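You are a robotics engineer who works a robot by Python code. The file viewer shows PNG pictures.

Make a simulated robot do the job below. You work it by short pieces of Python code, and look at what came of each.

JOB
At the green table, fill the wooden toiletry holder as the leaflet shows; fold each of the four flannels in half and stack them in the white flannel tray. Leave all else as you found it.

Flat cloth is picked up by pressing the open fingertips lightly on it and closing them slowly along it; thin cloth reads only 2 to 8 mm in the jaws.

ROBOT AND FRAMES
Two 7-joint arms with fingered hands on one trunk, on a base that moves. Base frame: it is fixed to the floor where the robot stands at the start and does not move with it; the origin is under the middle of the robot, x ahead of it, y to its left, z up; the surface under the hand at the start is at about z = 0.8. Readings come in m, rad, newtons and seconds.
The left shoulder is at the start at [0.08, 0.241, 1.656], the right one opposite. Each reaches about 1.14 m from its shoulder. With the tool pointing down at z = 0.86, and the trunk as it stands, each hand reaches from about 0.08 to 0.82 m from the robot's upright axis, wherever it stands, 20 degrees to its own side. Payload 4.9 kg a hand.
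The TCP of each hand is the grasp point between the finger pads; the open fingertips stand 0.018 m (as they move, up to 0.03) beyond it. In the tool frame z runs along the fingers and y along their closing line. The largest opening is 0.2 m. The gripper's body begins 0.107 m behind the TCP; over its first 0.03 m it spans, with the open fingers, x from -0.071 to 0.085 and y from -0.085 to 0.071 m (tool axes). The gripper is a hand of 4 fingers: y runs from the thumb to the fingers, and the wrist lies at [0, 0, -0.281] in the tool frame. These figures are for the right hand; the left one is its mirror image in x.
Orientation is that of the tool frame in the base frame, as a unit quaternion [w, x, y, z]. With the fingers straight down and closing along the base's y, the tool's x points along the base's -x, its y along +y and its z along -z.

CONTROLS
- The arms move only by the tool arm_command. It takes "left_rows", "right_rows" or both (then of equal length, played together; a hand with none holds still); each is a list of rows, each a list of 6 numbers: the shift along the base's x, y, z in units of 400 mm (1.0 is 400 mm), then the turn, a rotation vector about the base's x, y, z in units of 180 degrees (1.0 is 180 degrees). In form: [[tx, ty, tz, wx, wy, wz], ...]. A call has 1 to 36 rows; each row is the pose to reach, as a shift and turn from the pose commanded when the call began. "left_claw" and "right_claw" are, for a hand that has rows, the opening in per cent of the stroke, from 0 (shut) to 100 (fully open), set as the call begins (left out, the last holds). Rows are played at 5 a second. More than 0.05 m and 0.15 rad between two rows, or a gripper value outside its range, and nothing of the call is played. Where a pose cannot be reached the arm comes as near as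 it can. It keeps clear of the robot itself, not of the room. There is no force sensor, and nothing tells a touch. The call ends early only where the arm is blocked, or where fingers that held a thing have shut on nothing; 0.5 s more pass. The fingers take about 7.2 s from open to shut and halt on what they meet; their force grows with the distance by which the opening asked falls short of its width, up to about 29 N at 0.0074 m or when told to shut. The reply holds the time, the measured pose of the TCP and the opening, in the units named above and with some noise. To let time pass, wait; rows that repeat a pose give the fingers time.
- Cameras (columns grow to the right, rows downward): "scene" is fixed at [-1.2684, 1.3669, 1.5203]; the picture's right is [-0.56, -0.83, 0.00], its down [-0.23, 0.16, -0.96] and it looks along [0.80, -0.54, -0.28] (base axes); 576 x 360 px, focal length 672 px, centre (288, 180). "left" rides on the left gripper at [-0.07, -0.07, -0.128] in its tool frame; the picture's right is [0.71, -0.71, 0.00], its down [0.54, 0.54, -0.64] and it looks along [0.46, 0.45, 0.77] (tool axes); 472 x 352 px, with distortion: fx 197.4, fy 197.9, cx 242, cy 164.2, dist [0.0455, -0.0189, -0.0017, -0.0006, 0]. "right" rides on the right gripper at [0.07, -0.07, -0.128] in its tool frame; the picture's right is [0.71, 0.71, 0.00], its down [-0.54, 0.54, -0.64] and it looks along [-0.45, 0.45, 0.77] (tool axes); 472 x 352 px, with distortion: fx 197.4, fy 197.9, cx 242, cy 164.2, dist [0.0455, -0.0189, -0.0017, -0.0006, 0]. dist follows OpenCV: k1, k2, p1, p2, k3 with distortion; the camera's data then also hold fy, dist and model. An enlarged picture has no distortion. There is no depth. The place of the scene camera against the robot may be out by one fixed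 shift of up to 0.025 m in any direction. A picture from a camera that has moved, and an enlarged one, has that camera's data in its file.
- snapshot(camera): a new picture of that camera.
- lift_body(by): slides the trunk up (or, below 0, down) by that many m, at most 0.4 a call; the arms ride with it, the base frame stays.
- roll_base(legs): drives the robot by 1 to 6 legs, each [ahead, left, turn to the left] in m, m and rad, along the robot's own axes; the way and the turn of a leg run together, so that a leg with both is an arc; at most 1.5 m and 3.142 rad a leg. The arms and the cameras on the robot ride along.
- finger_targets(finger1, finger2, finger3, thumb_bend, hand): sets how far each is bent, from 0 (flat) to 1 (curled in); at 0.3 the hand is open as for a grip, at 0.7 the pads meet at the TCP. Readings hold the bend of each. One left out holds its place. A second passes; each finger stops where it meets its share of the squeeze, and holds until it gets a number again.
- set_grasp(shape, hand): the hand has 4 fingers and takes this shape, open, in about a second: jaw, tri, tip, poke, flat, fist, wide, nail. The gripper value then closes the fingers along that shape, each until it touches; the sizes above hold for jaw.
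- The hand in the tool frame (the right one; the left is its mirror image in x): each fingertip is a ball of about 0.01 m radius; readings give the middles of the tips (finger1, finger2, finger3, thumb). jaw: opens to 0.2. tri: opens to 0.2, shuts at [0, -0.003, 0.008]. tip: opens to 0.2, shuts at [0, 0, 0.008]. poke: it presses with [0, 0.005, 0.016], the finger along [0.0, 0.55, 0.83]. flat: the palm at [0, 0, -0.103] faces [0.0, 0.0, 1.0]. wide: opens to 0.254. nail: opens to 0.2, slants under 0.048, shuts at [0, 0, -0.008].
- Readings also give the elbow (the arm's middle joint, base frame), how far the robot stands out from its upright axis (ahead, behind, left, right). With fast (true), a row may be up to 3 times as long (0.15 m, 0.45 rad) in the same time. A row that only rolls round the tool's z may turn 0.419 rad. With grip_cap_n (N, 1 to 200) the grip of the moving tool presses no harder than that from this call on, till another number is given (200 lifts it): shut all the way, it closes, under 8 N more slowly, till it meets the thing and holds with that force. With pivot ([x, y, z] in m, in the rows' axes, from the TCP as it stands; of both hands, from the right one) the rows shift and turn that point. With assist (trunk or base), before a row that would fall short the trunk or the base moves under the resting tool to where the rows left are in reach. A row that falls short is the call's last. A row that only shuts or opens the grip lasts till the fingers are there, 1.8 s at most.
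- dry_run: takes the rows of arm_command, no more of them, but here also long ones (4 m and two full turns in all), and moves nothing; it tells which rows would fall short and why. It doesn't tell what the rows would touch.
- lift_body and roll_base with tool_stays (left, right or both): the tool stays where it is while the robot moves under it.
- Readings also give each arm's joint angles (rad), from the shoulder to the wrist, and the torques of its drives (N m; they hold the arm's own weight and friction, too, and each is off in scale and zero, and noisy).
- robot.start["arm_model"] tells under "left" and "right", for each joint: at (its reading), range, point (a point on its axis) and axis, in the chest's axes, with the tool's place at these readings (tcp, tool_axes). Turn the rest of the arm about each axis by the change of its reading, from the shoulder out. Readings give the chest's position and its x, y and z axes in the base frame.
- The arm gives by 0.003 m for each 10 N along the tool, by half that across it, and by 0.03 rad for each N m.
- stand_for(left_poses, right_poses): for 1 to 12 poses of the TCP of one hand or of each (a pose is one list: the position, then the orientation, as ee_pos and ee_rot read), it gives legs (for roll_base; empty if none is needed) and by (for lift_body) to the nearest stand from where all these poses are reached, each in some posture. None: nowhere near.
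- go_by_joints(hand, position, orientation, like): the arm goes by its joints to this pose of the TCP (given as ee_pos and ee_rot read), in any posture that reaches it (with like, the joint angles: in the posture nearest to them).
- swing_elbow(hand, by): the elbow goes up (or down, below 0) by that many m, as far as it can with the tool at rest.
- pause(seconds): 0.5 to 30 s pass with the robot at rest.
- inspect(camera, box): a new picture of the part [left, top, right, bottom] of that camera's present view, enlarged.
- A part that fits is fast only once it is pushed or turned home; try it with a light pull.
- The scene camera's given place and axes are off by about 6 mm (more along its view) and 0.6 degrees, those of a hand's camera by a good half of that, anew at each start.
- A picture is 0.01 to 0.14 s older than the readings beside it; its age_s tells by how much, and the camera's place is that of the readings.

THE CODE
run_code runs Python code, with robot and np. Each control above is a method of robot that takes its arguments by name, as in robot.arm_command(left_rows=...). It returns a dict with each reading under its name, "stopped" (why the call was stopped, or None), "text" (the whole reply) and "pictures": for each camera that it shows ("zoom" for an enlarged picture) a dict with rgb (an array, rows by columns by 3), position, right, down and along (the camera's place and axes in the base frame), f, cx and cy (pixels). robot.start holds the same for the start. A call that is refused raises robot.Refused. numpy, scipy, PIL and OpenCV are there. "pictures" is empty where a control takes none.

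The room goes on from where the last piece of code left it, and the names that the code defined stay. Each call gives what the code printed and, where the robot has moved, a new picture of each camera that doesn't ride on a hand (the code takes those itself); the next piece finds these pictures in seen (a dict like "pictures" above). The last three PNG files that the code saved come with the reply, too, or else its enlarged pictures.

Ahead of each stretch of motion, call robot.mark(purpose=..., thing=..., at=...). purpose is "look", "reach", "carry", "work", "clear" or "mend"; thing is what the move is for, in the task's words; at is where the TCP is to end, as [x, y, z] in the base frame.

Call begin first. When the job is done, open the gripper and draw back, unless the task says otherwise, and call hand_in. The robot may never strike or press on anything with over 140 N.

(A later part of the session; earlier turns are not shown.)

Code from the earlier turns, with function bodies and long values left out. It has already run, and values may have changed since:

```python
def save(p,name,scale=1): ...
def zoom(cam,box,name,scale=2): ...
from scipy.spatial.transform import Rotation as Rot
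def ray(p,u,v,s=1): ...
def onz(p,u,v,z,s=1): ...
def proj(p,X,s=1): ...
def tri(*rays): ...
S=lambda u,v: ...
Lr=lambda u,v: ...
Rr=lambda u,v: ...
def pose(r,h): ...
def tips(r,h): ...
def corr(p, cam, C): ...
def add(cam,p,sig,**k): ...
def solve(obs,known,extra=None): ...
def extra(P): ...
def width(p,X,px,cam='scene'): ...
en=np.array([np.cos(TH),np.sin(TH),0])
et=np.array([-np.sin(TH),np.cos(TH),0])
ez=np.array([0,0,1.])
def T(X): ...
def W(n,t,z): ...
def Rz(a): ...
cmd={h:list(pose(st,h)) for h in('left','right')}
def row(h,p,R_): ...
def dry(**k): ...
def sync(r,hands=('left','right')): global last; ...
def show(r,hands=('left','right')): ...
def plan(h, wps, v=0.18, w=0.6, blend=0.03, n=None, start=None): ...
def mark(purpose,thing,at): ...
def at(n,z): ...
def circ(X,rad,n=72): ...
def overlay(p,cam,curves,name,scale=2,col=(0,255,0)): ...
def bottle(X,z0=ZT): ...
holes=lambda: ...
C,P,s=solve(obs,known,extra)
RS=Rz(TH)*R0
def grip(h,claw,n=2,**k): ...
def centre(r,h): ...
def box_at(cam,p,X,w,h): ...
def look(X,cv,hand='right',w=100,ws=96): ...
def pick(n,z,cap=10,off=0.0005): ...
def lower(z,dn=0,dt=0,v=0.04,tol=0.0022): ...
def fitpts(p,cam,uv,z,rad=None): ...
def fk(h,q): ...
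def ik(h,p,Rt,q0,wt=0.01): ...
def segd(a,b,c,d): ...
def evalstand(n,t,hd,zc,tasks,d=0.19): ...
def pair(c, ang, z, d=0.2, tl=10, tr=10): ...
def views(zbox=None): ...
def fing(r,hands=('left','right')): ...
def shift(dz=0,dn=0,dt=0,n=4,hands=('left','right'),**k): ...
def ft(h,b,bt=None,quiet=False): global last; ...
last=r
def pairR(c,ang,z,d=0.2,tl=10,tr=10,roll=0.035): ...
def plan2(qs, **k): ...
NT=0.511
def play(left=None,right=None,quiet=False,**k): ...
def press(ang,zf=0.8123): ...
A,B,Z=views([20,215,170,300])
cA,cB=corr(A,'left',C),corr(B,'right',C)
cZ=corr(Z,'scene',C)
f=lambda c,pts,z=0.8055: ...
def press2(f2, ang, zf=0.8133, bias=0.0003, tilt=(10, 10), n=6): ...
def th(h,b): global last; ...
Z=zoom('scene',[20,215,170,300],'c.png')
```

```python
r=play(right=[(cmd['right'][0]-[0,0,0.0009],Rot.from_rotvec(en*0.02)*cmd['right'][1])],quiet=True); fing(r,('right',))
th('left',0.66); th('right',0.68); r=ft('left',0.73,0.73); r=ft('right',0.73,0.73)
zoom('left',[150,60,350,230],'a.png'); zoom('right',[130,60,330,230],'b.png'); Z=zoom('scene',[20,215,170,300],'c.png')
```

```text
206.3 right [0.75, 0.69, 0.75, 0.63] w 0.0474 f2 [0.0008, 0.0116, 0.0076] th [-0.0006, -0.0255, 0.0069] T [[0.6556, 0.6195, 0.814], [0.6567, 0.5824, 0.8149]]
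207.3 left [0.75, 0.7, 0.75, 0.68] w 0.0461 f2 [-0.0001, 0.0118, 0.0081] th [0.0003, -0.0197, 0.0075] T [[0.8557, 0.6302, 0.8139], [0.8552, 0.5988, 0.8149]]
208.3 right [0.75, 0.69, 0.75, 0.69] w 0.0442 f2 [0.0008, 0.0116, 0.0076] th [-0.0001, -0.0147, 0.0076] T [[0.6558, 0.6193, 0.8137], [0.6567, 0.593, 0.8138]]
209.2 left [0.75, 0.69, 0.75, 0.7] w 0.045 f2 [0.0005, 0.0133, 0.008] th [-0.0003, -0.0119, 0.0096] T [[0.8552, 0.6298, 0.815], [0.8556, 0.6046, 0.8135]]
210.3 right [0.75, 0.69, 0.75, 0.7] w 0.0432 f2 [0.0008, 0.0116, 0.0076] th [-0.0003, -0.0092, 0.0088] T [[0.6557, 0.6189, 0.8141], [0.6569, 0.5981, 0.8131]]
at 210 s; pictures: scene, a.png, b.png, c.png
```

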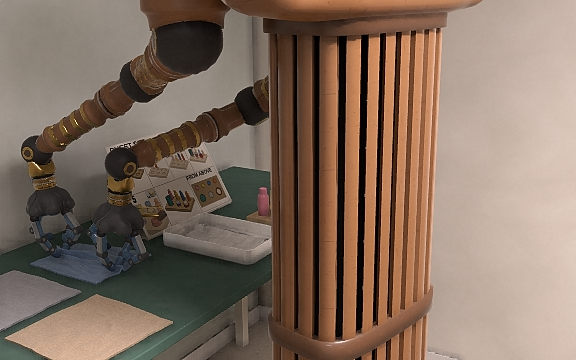

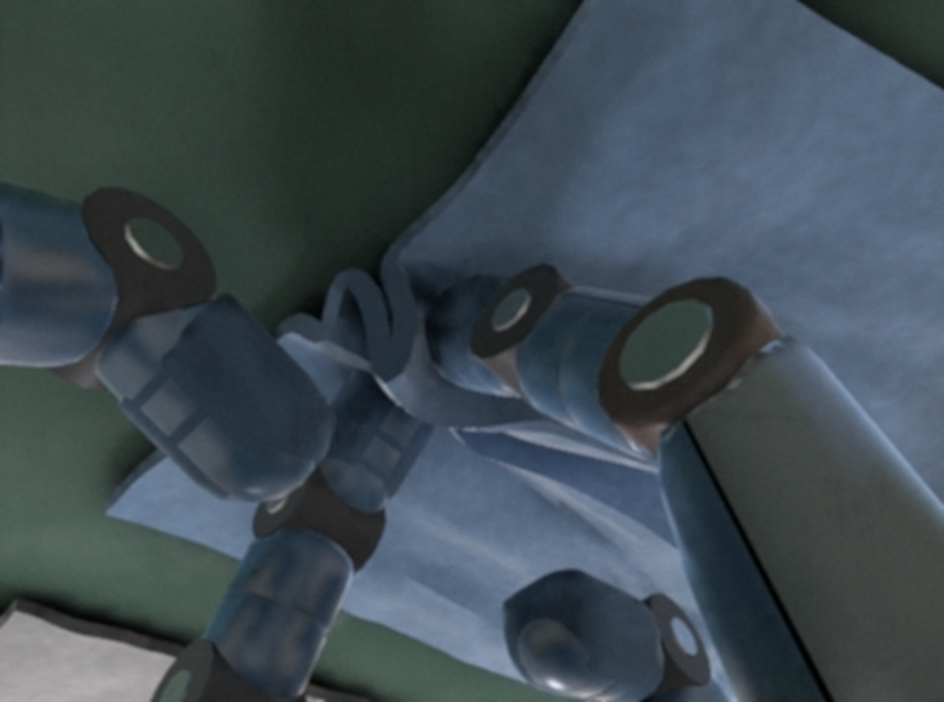

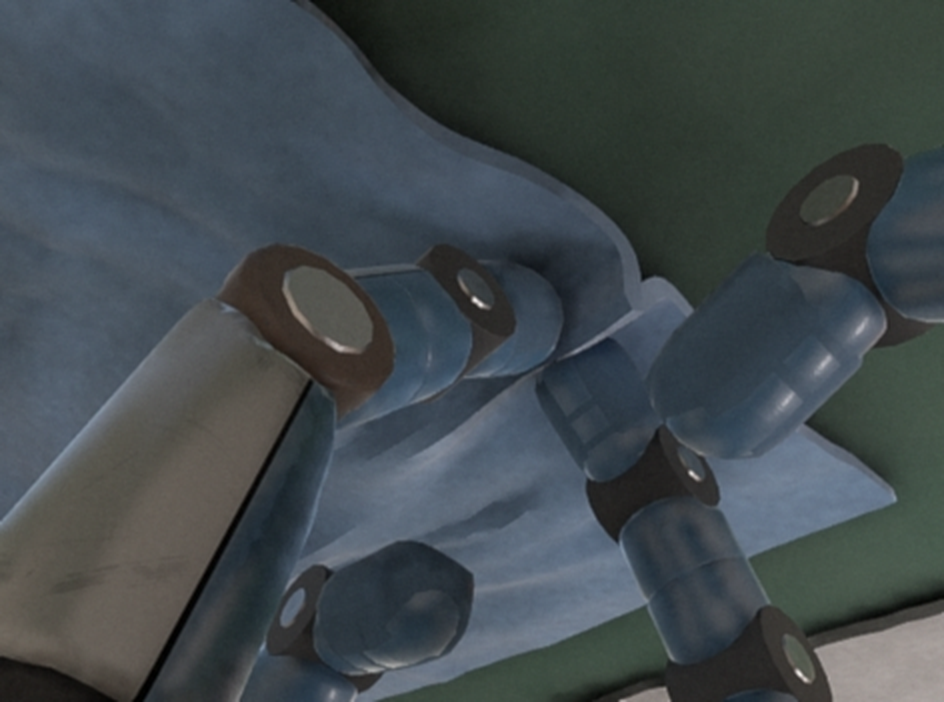

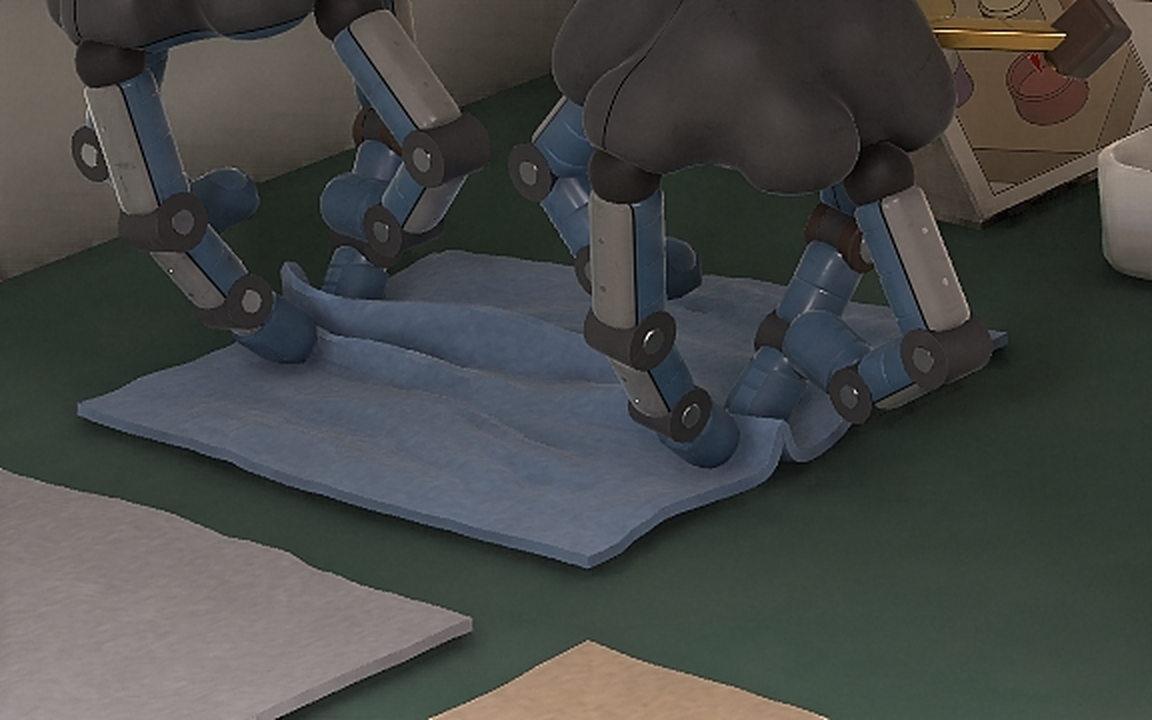

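```python
mark('work','blue flannel',cmd['right'][0]+[0,0,0.14])
r=play(**{h:plan(h,[(cmd[h][0]+0.03*ez,None)],n=7) for h in cmd}); fing(r)
zoom('left',[150,60,350,230],'a.png'); zoom('right',[130,60,330,230],'b.png'); Z=zoom('scene',[20,205,180,305],'c.png')
```

```text
t 212.0 stopped None
left T [0.8564 0.6189 0.8512] cmd err [-0.0202 -0.0846  0.4194] rot err [ 0.0006 -0.0011 -0.0032] w 0.0448 elbow [0.5372 0.561  1.327 ] q [-0.536, 1.382, 2.047, 0.998, -1.712, -1.234, 1.306]
right T [0.6554 0.6084 0.8502] cmd err [0.1754 0.8342 0.2314] rot err [ 0.0021  0.0007 -0.0015] w 0.0432 elbow [0.4651 0.2258 1.214 ] q [0.234, 1.091, -1.798, 1.662, 0.89, -1.368, -0.216]
212.0 left [0.75, 0.69, 0.75, 0.7] w 0.0448 f2 [0.0012, 0.0126, 0.0084] th [-0.0003, -0.0119, 0.0096] T [[0.8538, 0.6314, 0.8431], [0.855, 0.6069, 0.8418]]
212.0 right [0.75, 0.69, 0.75, 0.7] w 0.0432 f2 [0.0008, 0.0116, 0.0076] th [-0.0003, -0.0092, 0.0088] T [[0.6559, 0.62, 0.8426], [0.6572, 0.5992, 0.8416]]
at 212 s; pictures: scene, a.png, b.png, c.png
```

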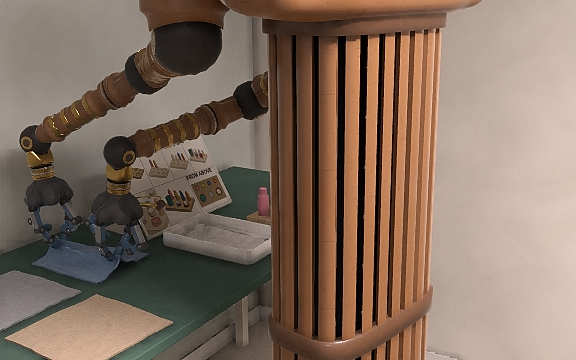

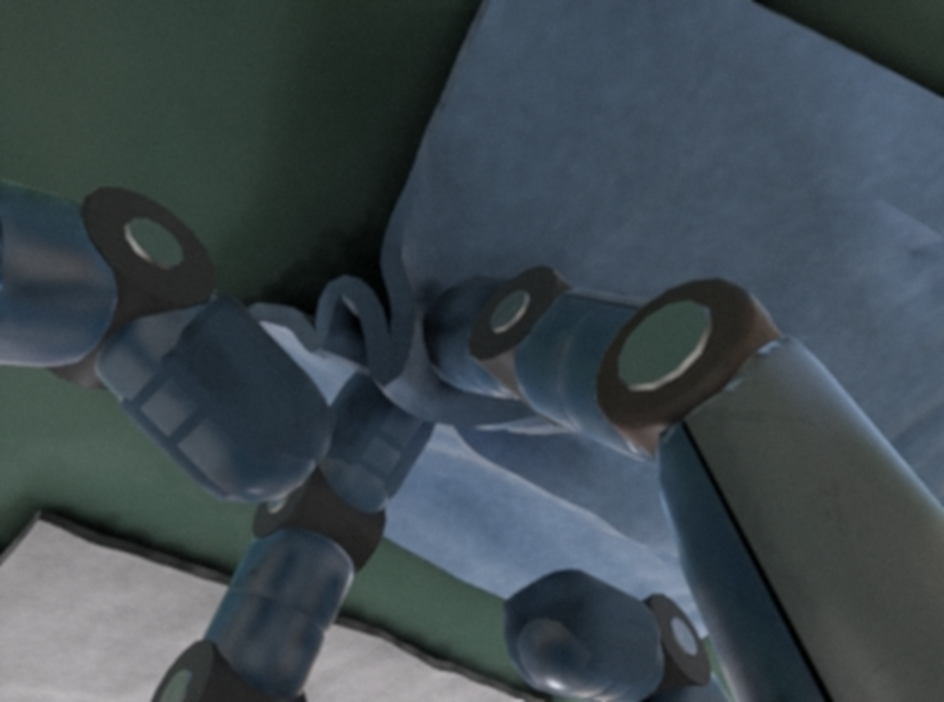

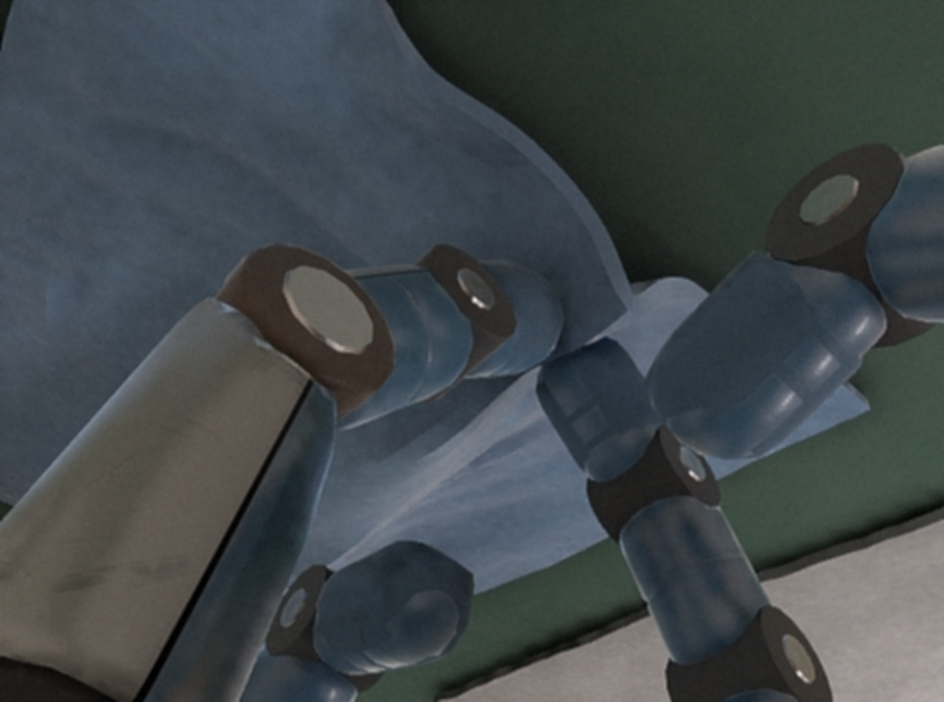

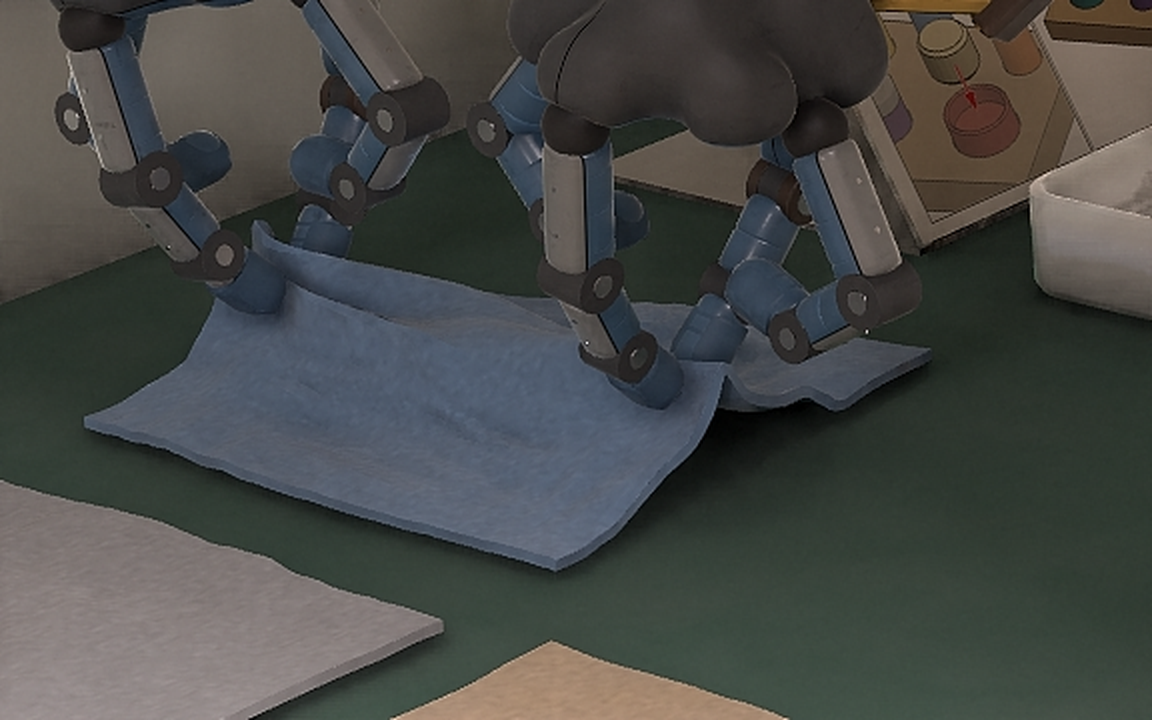

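```python
qs=[pairR((0.752,0.61),0,0.94,0.2,10,10),pairR((0.56,0.57),0,0.955,0.2,10,10),pairR((NT,0.49),0,0.955,0.2,10,10)]
tr=plan2(qs,v=0.12); d_=dry(**tr); print(d_); assert d_.startswith('every')
mark('carry','blue flannel',pairR((NT,0.28),0,0.835)['right'][0])
r=play(**tr); fing(r)
A,B,Z=views([130,175,274,275])
```

```text
every row is in reach
left fingertips at the last pose, as now bent (base frame): [[0.392, 0.715, 0.995], [0.347, 0.711, 0.956], [0.33, 0.687, 1.006], [0.358, 0.689, 0.954]]
right fingertips at the last pose, as now bent (base frame): [[0.133, 0.598, 0.994], [0.166, 0.628, 0.955], [0.195, 0.626, 1.007], [0.175, 0.609, 0.955]]
t 216.8 stopped None
left T [0.6131 0.4901 0.9625] cmd err [ 0.7537  0.0572 -0.3785] rot err [-0.0058  0.0011 -0.002 ] w 0.0446 elbow [0.3133 0.397  1.454 ] q [-1.169, 1.676, 2.105, 1.768, -1.67, -1.182, 1.248]
right T [0.4101 0.4903 0.9626] cmd err [ 0.5286  0.2509 -0.2785] rot err [-0.0039  0.0043 -0.0007] w 0.0432 elbow [0.3836 0.0707 1.239 ] q [0.663, 1.176, -2.042, 2.503, 0.792, -1.627, 0.136]
216.8 left [0.75, 0.69, 0.75, 0.7] w 0.0446 f2 [0.0012, 0.0126, 0.0084] th [0.0001, -0.0112, 0.0097] T [[0.6105, 0.5029, 0.9548], [0.6113, 0.4792, 0.9526]]
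216.8 right [0.75, 0.69, 0.75, 0.7] w 0.0432 f2 [0.0008, 0.0116, 0.0076] th [-0.0003, -0.0092, 0.0088] T [[0.4106, 0.5021, 0.9554], [0.4119, 0.4813, 0.9537]]
at 218 s; pictures: scene, a.png, b.png, c.png
```

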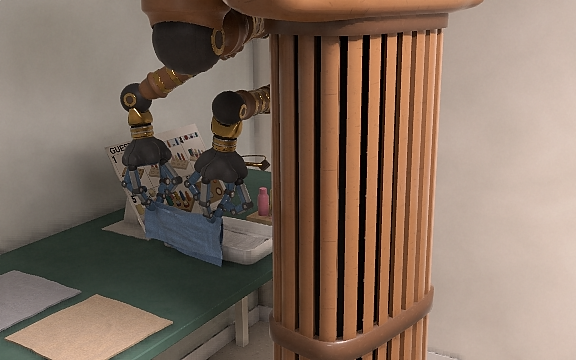

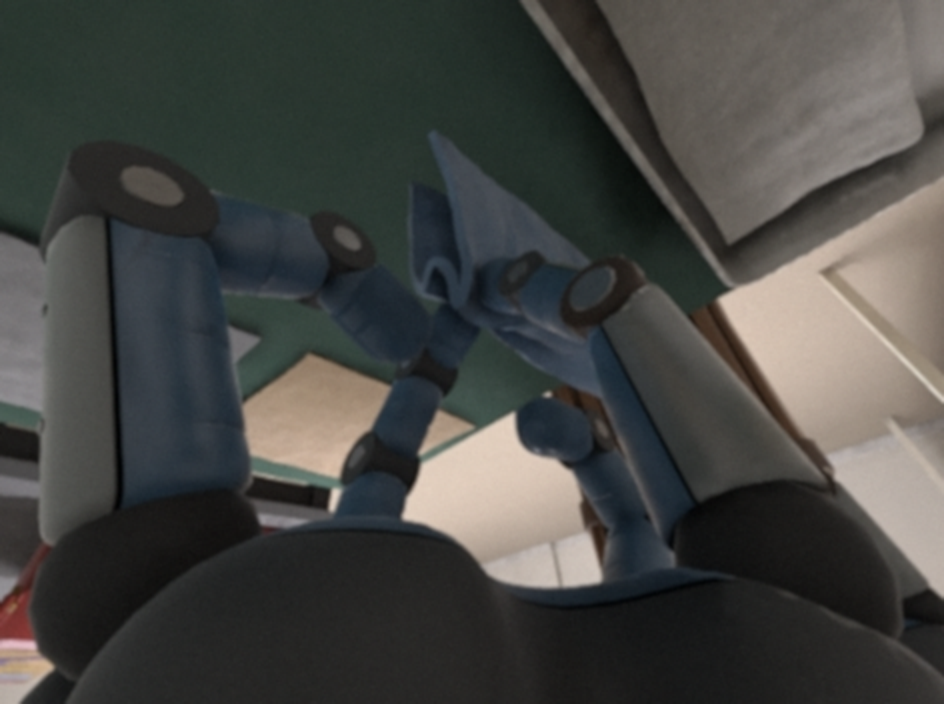

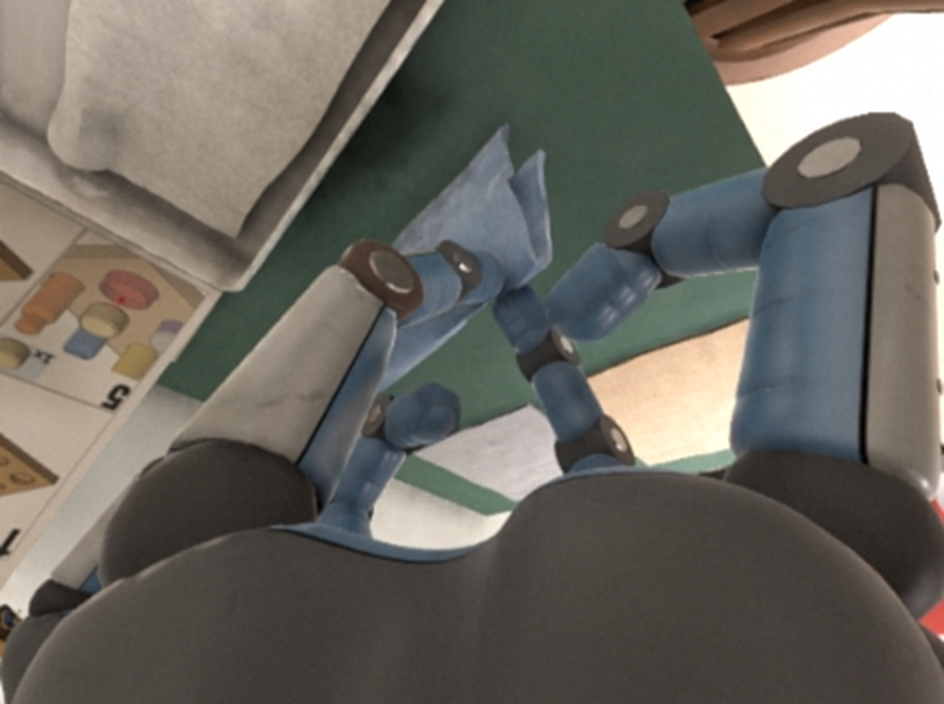

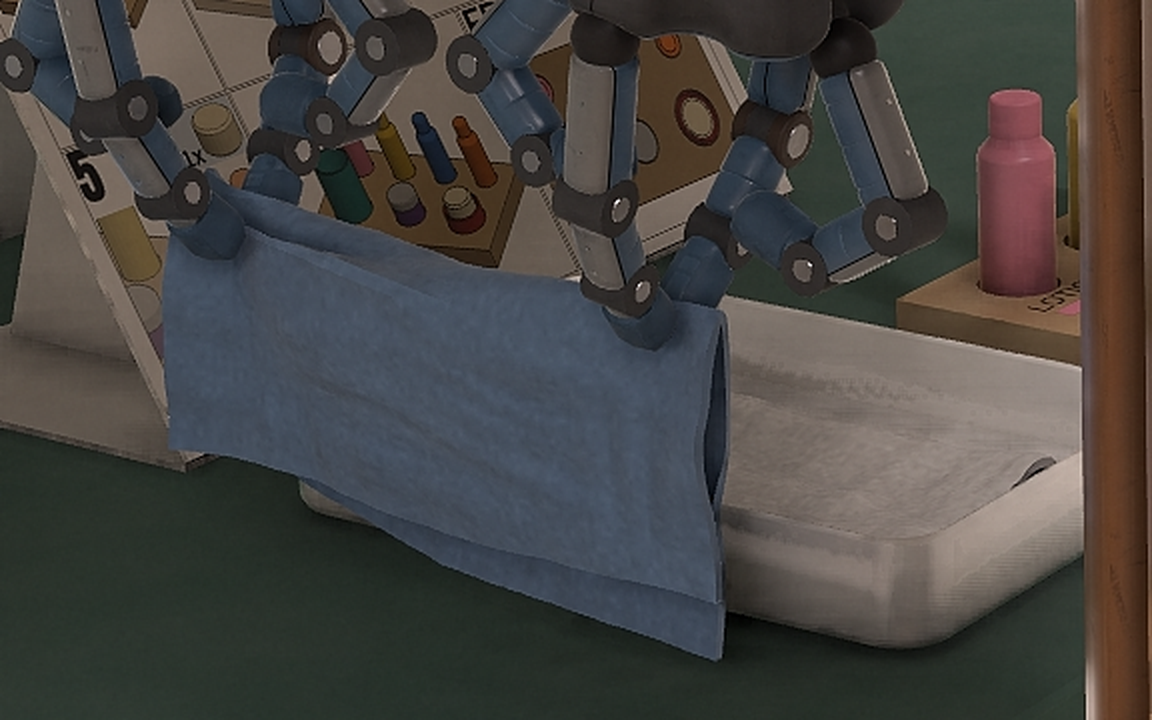

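```python
def laydown(zend,tend=0.279,nt=NT):
    lay=[pairR((nt,0.41),0,0.94,0.2,10,10),pairR((nt,0.345),0,0.895+(zend-0.826)/2,0.2,10,10),pairR((nt,tend),0,zend,0.2,10,10)]
    tr=plan2(lay,v=0.08); d_=dry(**tr); assert d_.startswith('every'),d_
    r=play(**tr); fing(r); return r
r=laydown(0.834)
A,B,Z=views([155,200,275,275])
```

```text
t 221.7 stopped None
left T [0.6126 0.2794 0.8418] cmd err [ 0.1721  0.4314 -0.0785] rot err [-0.0038  0.0016 -0.0021] w 0.0446 elbow [0.3333 0.412  1.338 ] q [-1.115, 1.415, 2.143, 1.038, -1.712, -1.178, 1.843]
right T [0.4098 0.2791 0.8417] cmd err [ 0.2368  0.0542 -0.1785] rot err [-0.0039  0.0043 -0.0007] w 0.0432 elbow [ 0.2059 -0.0617  1.309 ] q [1.168, 1.368, -2.416, 2.334, 0.613, -1.087, -0.271]
221.7 left [0.75, 0.69, 0.75, 0.7] w 0.0446 f2 [0.0012, 0.0126, 0.0084] th [0.0001, -0.0112, 0.0097] T [[0.6099, 0.2923, 0.8342], [0.6107, 0.2685, 0.8319]]
221.7 right [0.75, 0.69, 0.75, 0.7] w 0.0432 f2 [0.0008, 0.0116, 0.0076] th [-0.0003, -0.0092, 0.0088] T [[0.4103, 0.2909, 0.8345], [0.4116, 0.2701, 0.8328]]
at 222 s; pictures: scene, a.png, b.png, c.png
```

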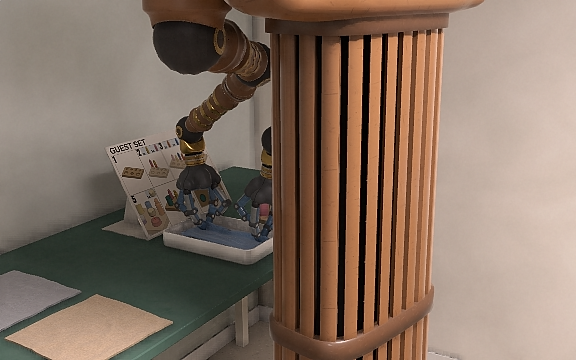

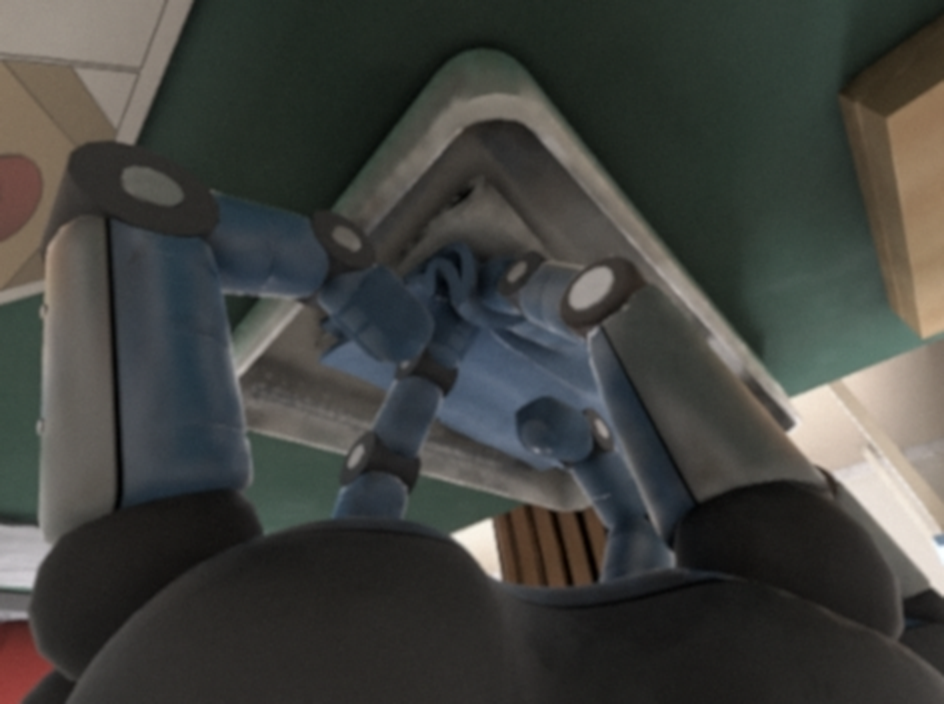

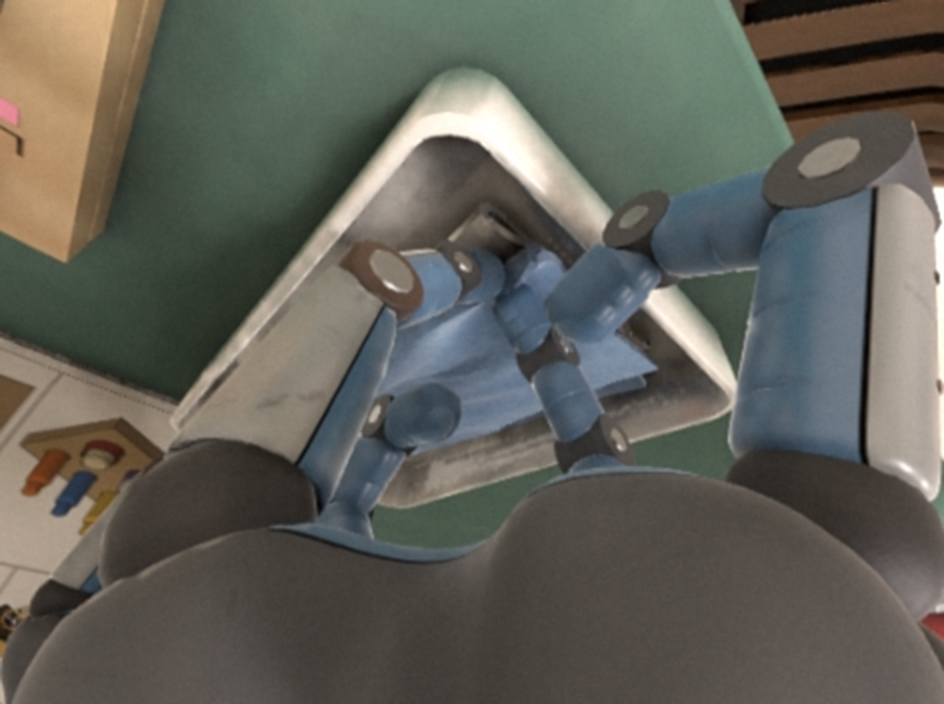

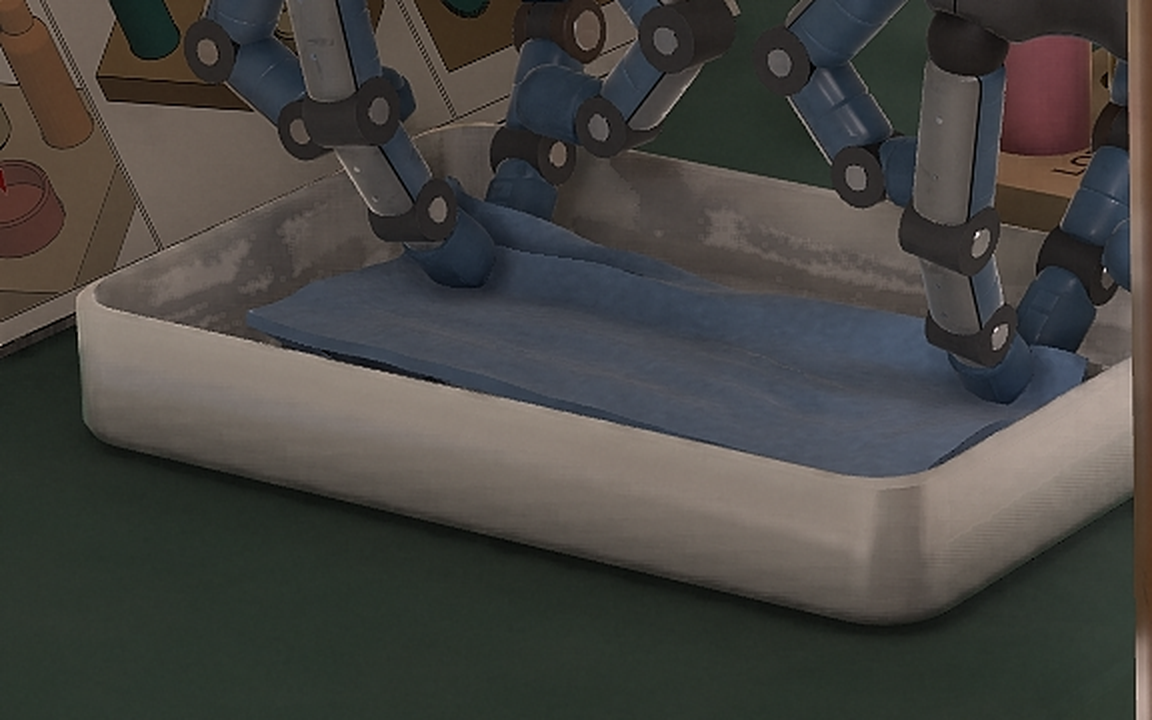

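```python
mark('clear','blue flannel',cmd['right'][0]+[0,0,0.08])
r=ft('right',0.69,0.615); r=ft('left',0.69,0.615)
r=play(**plan2([pairR((NT,0.279),0,0.865,0.2,10,10),pairR((NT,0.31),0,0.92,0.2,10,10)],v=0.14))
A,B,Z=views([155,200,275,275])
```

```text
223.1 right [0.75, 0.69, 0.75, 0.61] w 0.0494 f2 [0.0008, 0.0116, 0.0076] th [-0.0004, -0.0304, 0.0068] T [[0.4102, 0.2909, 0.8346], [0.4112, 0.2488, 0.8342]]
224.2 left [0.75, 0.69, 0.75, 0.62] w 0.0509 f2 [-0.0003, 0.0112, 0.0077] th [-0.0001, -0.0313, 0.0085] T [[0.6118, 0.2904, 0.8346], [0.6113, 0.248, 0.8326]]
t 225.8 stopped None
left T [0.6125 0.3099 0.9274] cmd err [ 0.0683 -0.0962 -0.4785] rot err [-0.0034 -0.0004 -0.0021] w 0.049 elbow [0.3057 0.3949 1.407 ] q [-1.185, 1.567, 2.114, 1.299, -1.731, -1.225, 1.705]
right T [0.4099 0.3102 0.9284] cmd err [0.2405 0.2466 0.5215] rot err [-0.0039  0.0043 -0.0007] w 0.049 elbow [ 0.2315 -0.0634  1.347 ] q [1.119, 1.445, -2.269, 2.503, 0.742, -1.222, -0.192]
at 226 s; pictures: scene, a.png, b.png, c.png
```

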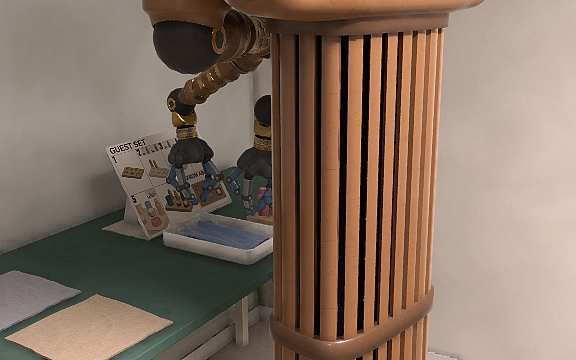

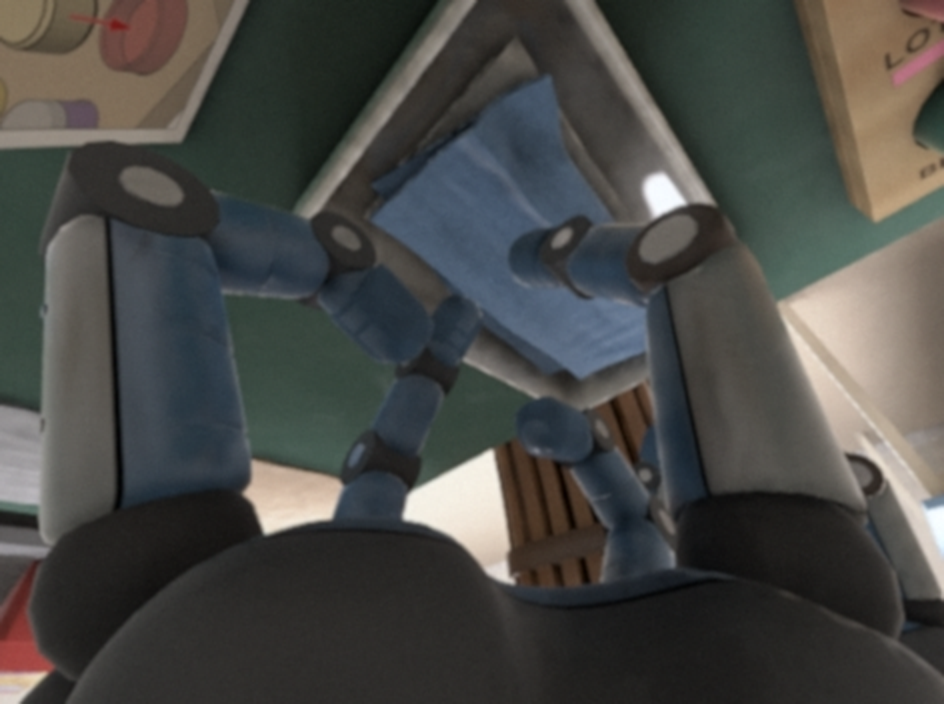

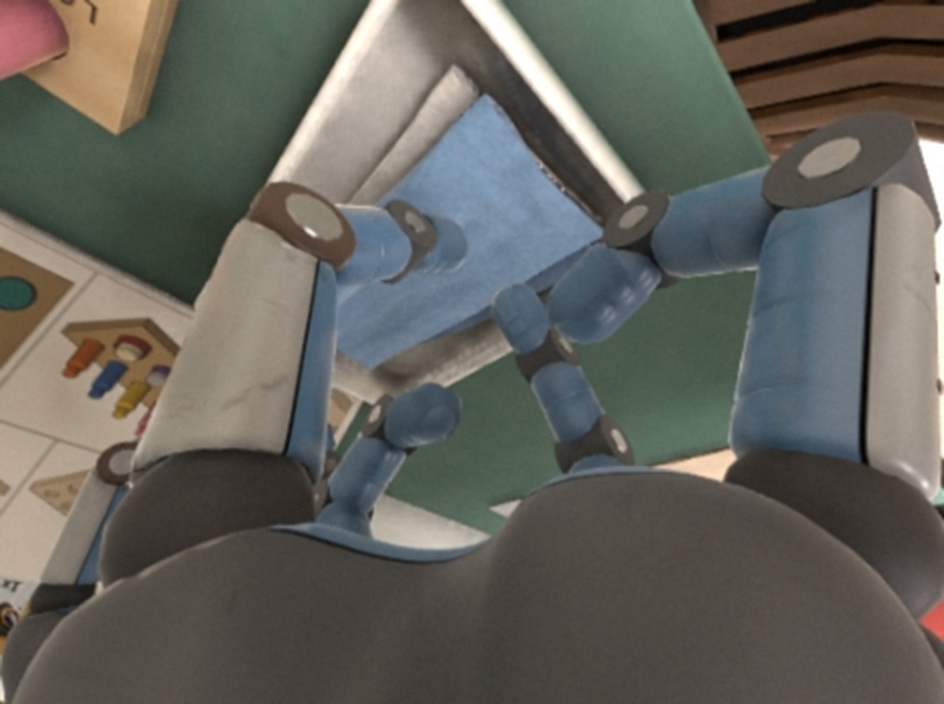

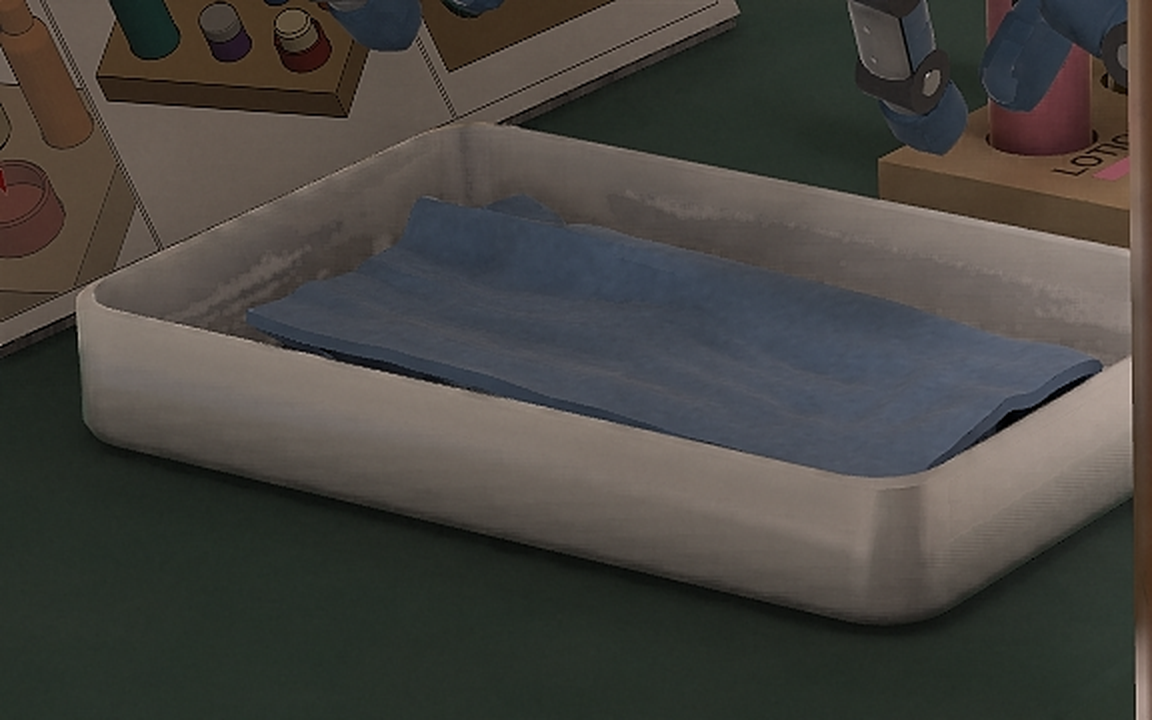

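```python
print('white fold',f(corr(A,'left',C),[(515,38)],0.815),f(corr(B,'right',C),[(455,66)],0.815),'blue',f(corr(A,'left',C),[(549,76),(372,185),(372,216),(580,378)],0.823),f(corr(B,'right',C),[(486,94),(604,235),(371,367)],0.823))
CT=(0.461,0.878); AT=np.radians(-3.2); CG=(0.75,0.879); AG=0
def mids(c,ang,off): return (c[0]-off*np.sin(ang),c[1]+off*np.cos(ang))
for c,a_ in((CT,AT),(CG,AG)):
    qs=[pairR((0.52,0.5),0,0.91,0.2,10,10,0),pairR(mids(c,a_,0.031),a_,0.875,0.2,10,10,0),pairR(mids(c,a_,0.031),a_,0.813,0.2,10,10,0),pairR(mids(c,a_,0.031),a_,0.95,0.2,10,10,0),pairR((NT,0.49),0,0.955)]
    print(dry(**{h:[q[h] for q in qs] for h in cmd}).split('\n')[0])
```

```text
white fold [[0.64, 0.244]] [[0.394, 0.253]] blue [[0.62, 0.242], [0.65, 0.344], [0.639, 0.361], [0.388, 0.379]] [[0.39, 0.271], [0.393, 0.381], [0.646, 0.361]]
every row is in reach
every row is in reach
at 226 s; pictures: scene
```

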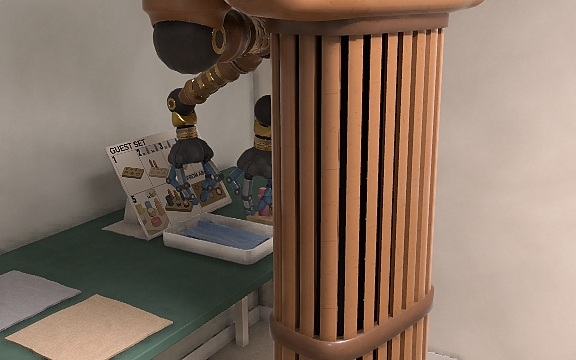

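```python
mark('reach','tan flannel',pairR(mids(CT,AT,0.032),AT,0.813)['right'][0])
th('right',0.45); th('left',0.45)
qs=[pairR((0.50,0.5),0,0.905,0.2,10,10,0),pairR(mids(CT,AT,0.022),AT,0.875,0.2,10,10,0),pairR(mids(CT,AT,0.032),AT,0.84,0.2,10,10,0)]
tr=plan2(qs,v=0.2); d_=dry(**tr); assert d_.startswith('every'),d_
r=play(**tr); fing(r)
A,B,Z=views([0,240,192,360])
```

```text
226.8 right [0.75, 0.69, 0.75, 0.46] w 0.076 f2 [0.0008, 0.0116, 0.0076] th [-0.0006, -0.0698, 0.0092] T [[0.4103, 0.3223, 0.9205], [0.4119, 0.241, 0.9164]]
227.9 left [0.75, 0.69, 0.75, 0.46] w 0.076 f2 [-0.0003, 0.0112, 0.0077] th [0.0, -0.0707, 0.0084] T [[0.6118, 0.3218, 0.9202], [0.6113, 0.24, 0.9171]]
t 232.6 stopped None
left T [0.5648 0.9041 0.8487] cmd err [ 0.7907 -0.1477  0.8215] rot err [-0.0037 -0.002  -0.0007] w 0.0776 elbow [0.5134 0.54   1.307 ] q [-0.604, 1.347, 2.171, 2.04, -1.246, -1.196, 0.175]
right T [0.362  0.9164 0.8479] cmd err [0.4711 0.818  0.0215] rot err [-0.0024  0.0009  0.0008] w 0.0778 elbow [0.398  0.5133 1.139 ] q [-0.56, 0.859, -1.503, 1.541, 0.691, -1.663, 0.333]
232.6 left [0.75, 0.69, 0.75, 0.45] w 0.0776 f2 [-0.0003, 0.0112, 0.0077] th [-0.0003, -0.072, 0.0069] T [[0.5644, 0.9154, 0.841], [0.5598, 0.8323, 0.8422]]
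232.6 right [0.75, 0.69, 0.75, 0.45] w 0.0778 f2 [0.0008, 0.0116, 0.0076] th [0.0004, -0.0719, 0.0079] T [[0.3632, 0.928, 0.8403], [0.359, 0.8446, 0.8402]]
at 233 s; pictures: scene, a.png, b.png, c.png
```

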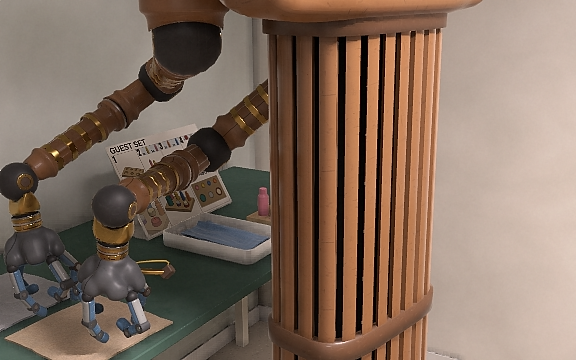

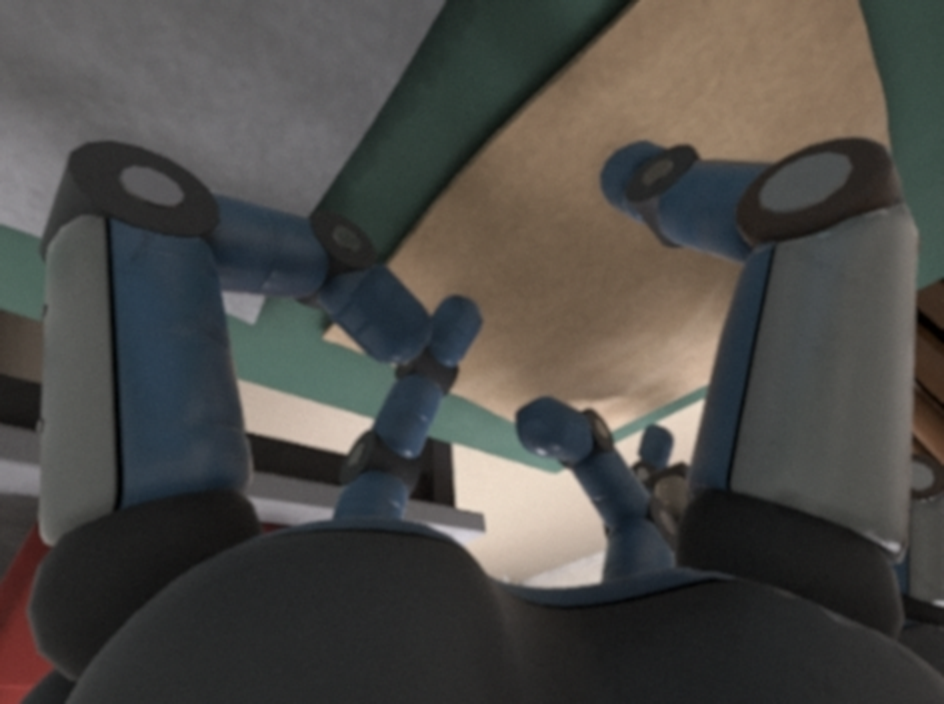

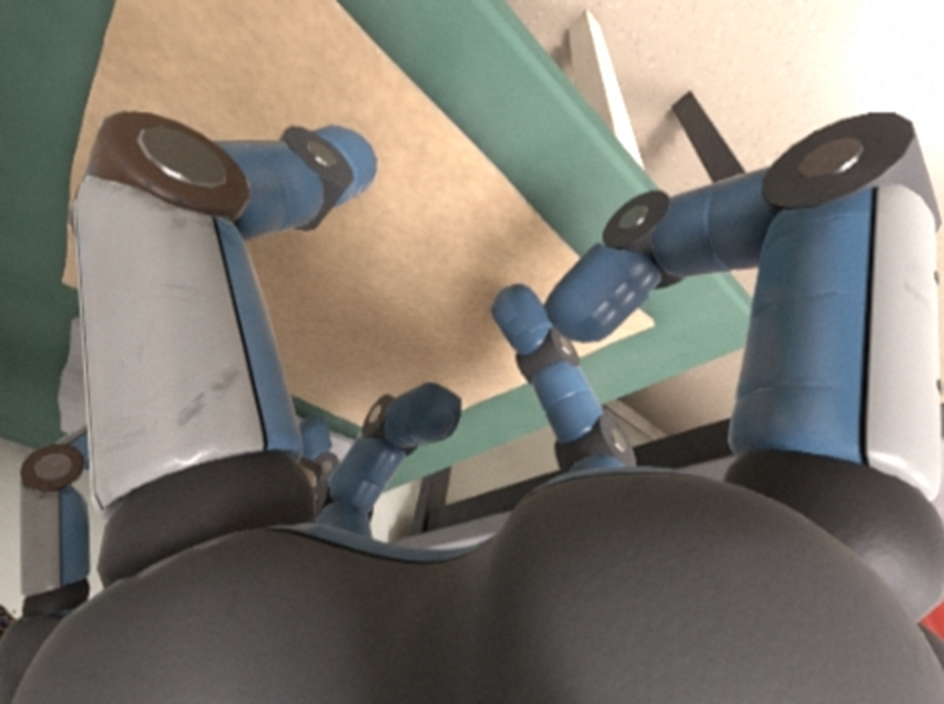

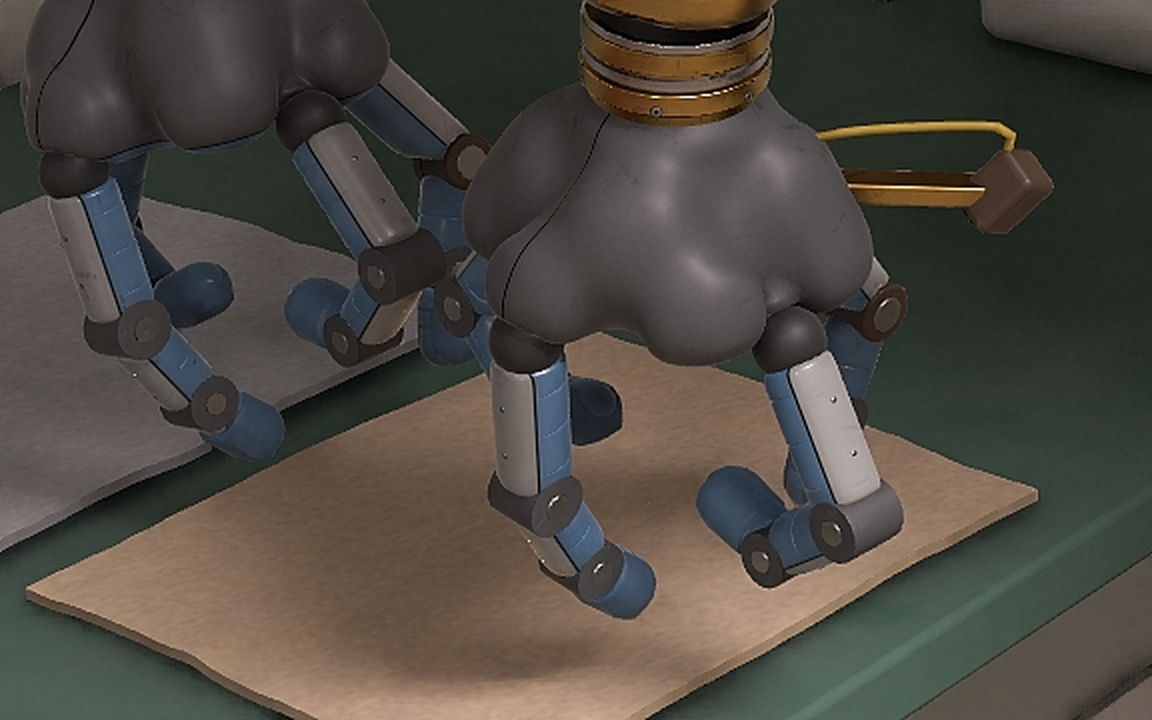

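```python
r=press2(dict(left=(0.5635,0.9155),right=(0.3635,0.9272)),AT,zf=0.8131,bias=-0.0005)
mark('work','tan flannel',cmd['right'][0])
for b_ in(0.53,0.60): th('left',b_); th('right',b_)
zoom('left',[150,60,350,230],'a.png'); zoom('right',[130,60,330,230],'b.png'); Z=zoom('scene',[0,260,180,360],'c.png')
```

```text
t 234.1 stopped None
left T [0.5641 0.9043 0.8217] cmd err [0.2212 0.1986 1.6891] rot err [-0.0065 -0.0034  0.0002] w 0.0779 elbow [0.5083 0.5434 1.289 ] q [-0.606, 1.309, 2.199, 1.997, -1.215, -1.166, 0.199]
right T [0.362  0.9164 0.8217] cmd err [-0.2937  0.805   0.7862] rot err [-0.0056 -0.0004  0.0027] w 0.0778 elbow [0.3926 0.5136 1.134 ] q [-0.565, 0.848, -1.527, 1.496, 0.681, -1.611, 0.328]
234.1 left [0.75, 0.69, 0.75, 0.45] w 0.0779 f2 [-0.0003, 0.0112, 0.0077] th [0.0, -0.0725, 0.0078] T [[0.5637, 0.9156, 0.8142], [0.5588, 0.8321, 0.8134]]
234.1 right [0.75, 0.69, 0.75, 0.45] w 0.0778 f2 [0.0008, 0.0116, 0.0076] th [0.0004, -0.0719, 0.0079] T [[0.3632, 0.928, 0.8141], [0.3592, 0.8446, 0.814]]
235.0 left [0.75, 0.69, 0.75, 0.52] w 0.0654 f2 [-0.0003, 0.0112, 0.0077] th [-0.0001, -0.0563, 0.0095] T [[0.564, 0.915, 0.8143], [0.5598, 0.8477, 0.8123]]
235.9 right [0.75, 0.69, 0.75, 0.53] w 0.0642 f2 [0.0008, 0.0116, 0.0076] th [-0.0008, -0.0539, 0.0085] T [[0.3632, 0.9278, 0.8141], [0.3614, 0.8623, 0.8138]]
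237.0 left [0.75, 0.69, 0.75, 0.6] w 0.0538 f2 [-0.0003, 0.0112, 0.0077] th [0.0004, -0.0359, 0.0082] T [[0.5639, 0.9149, 0.8144], [0.5605, 0.8679, 0.8138]]
238.0 right [0.75, 0.69, 0.75, 0.6] w 0.0541 f2 [0.0008, 0.0116, 0.0076] th [0.0002, -0.0367, 0.0088] T [[0.3633, 0.9276, 0.8144], [0.3616, 0.8794, 0.8136]]
at 238 s; pictures: scene, a.png, b.png, c.png
```

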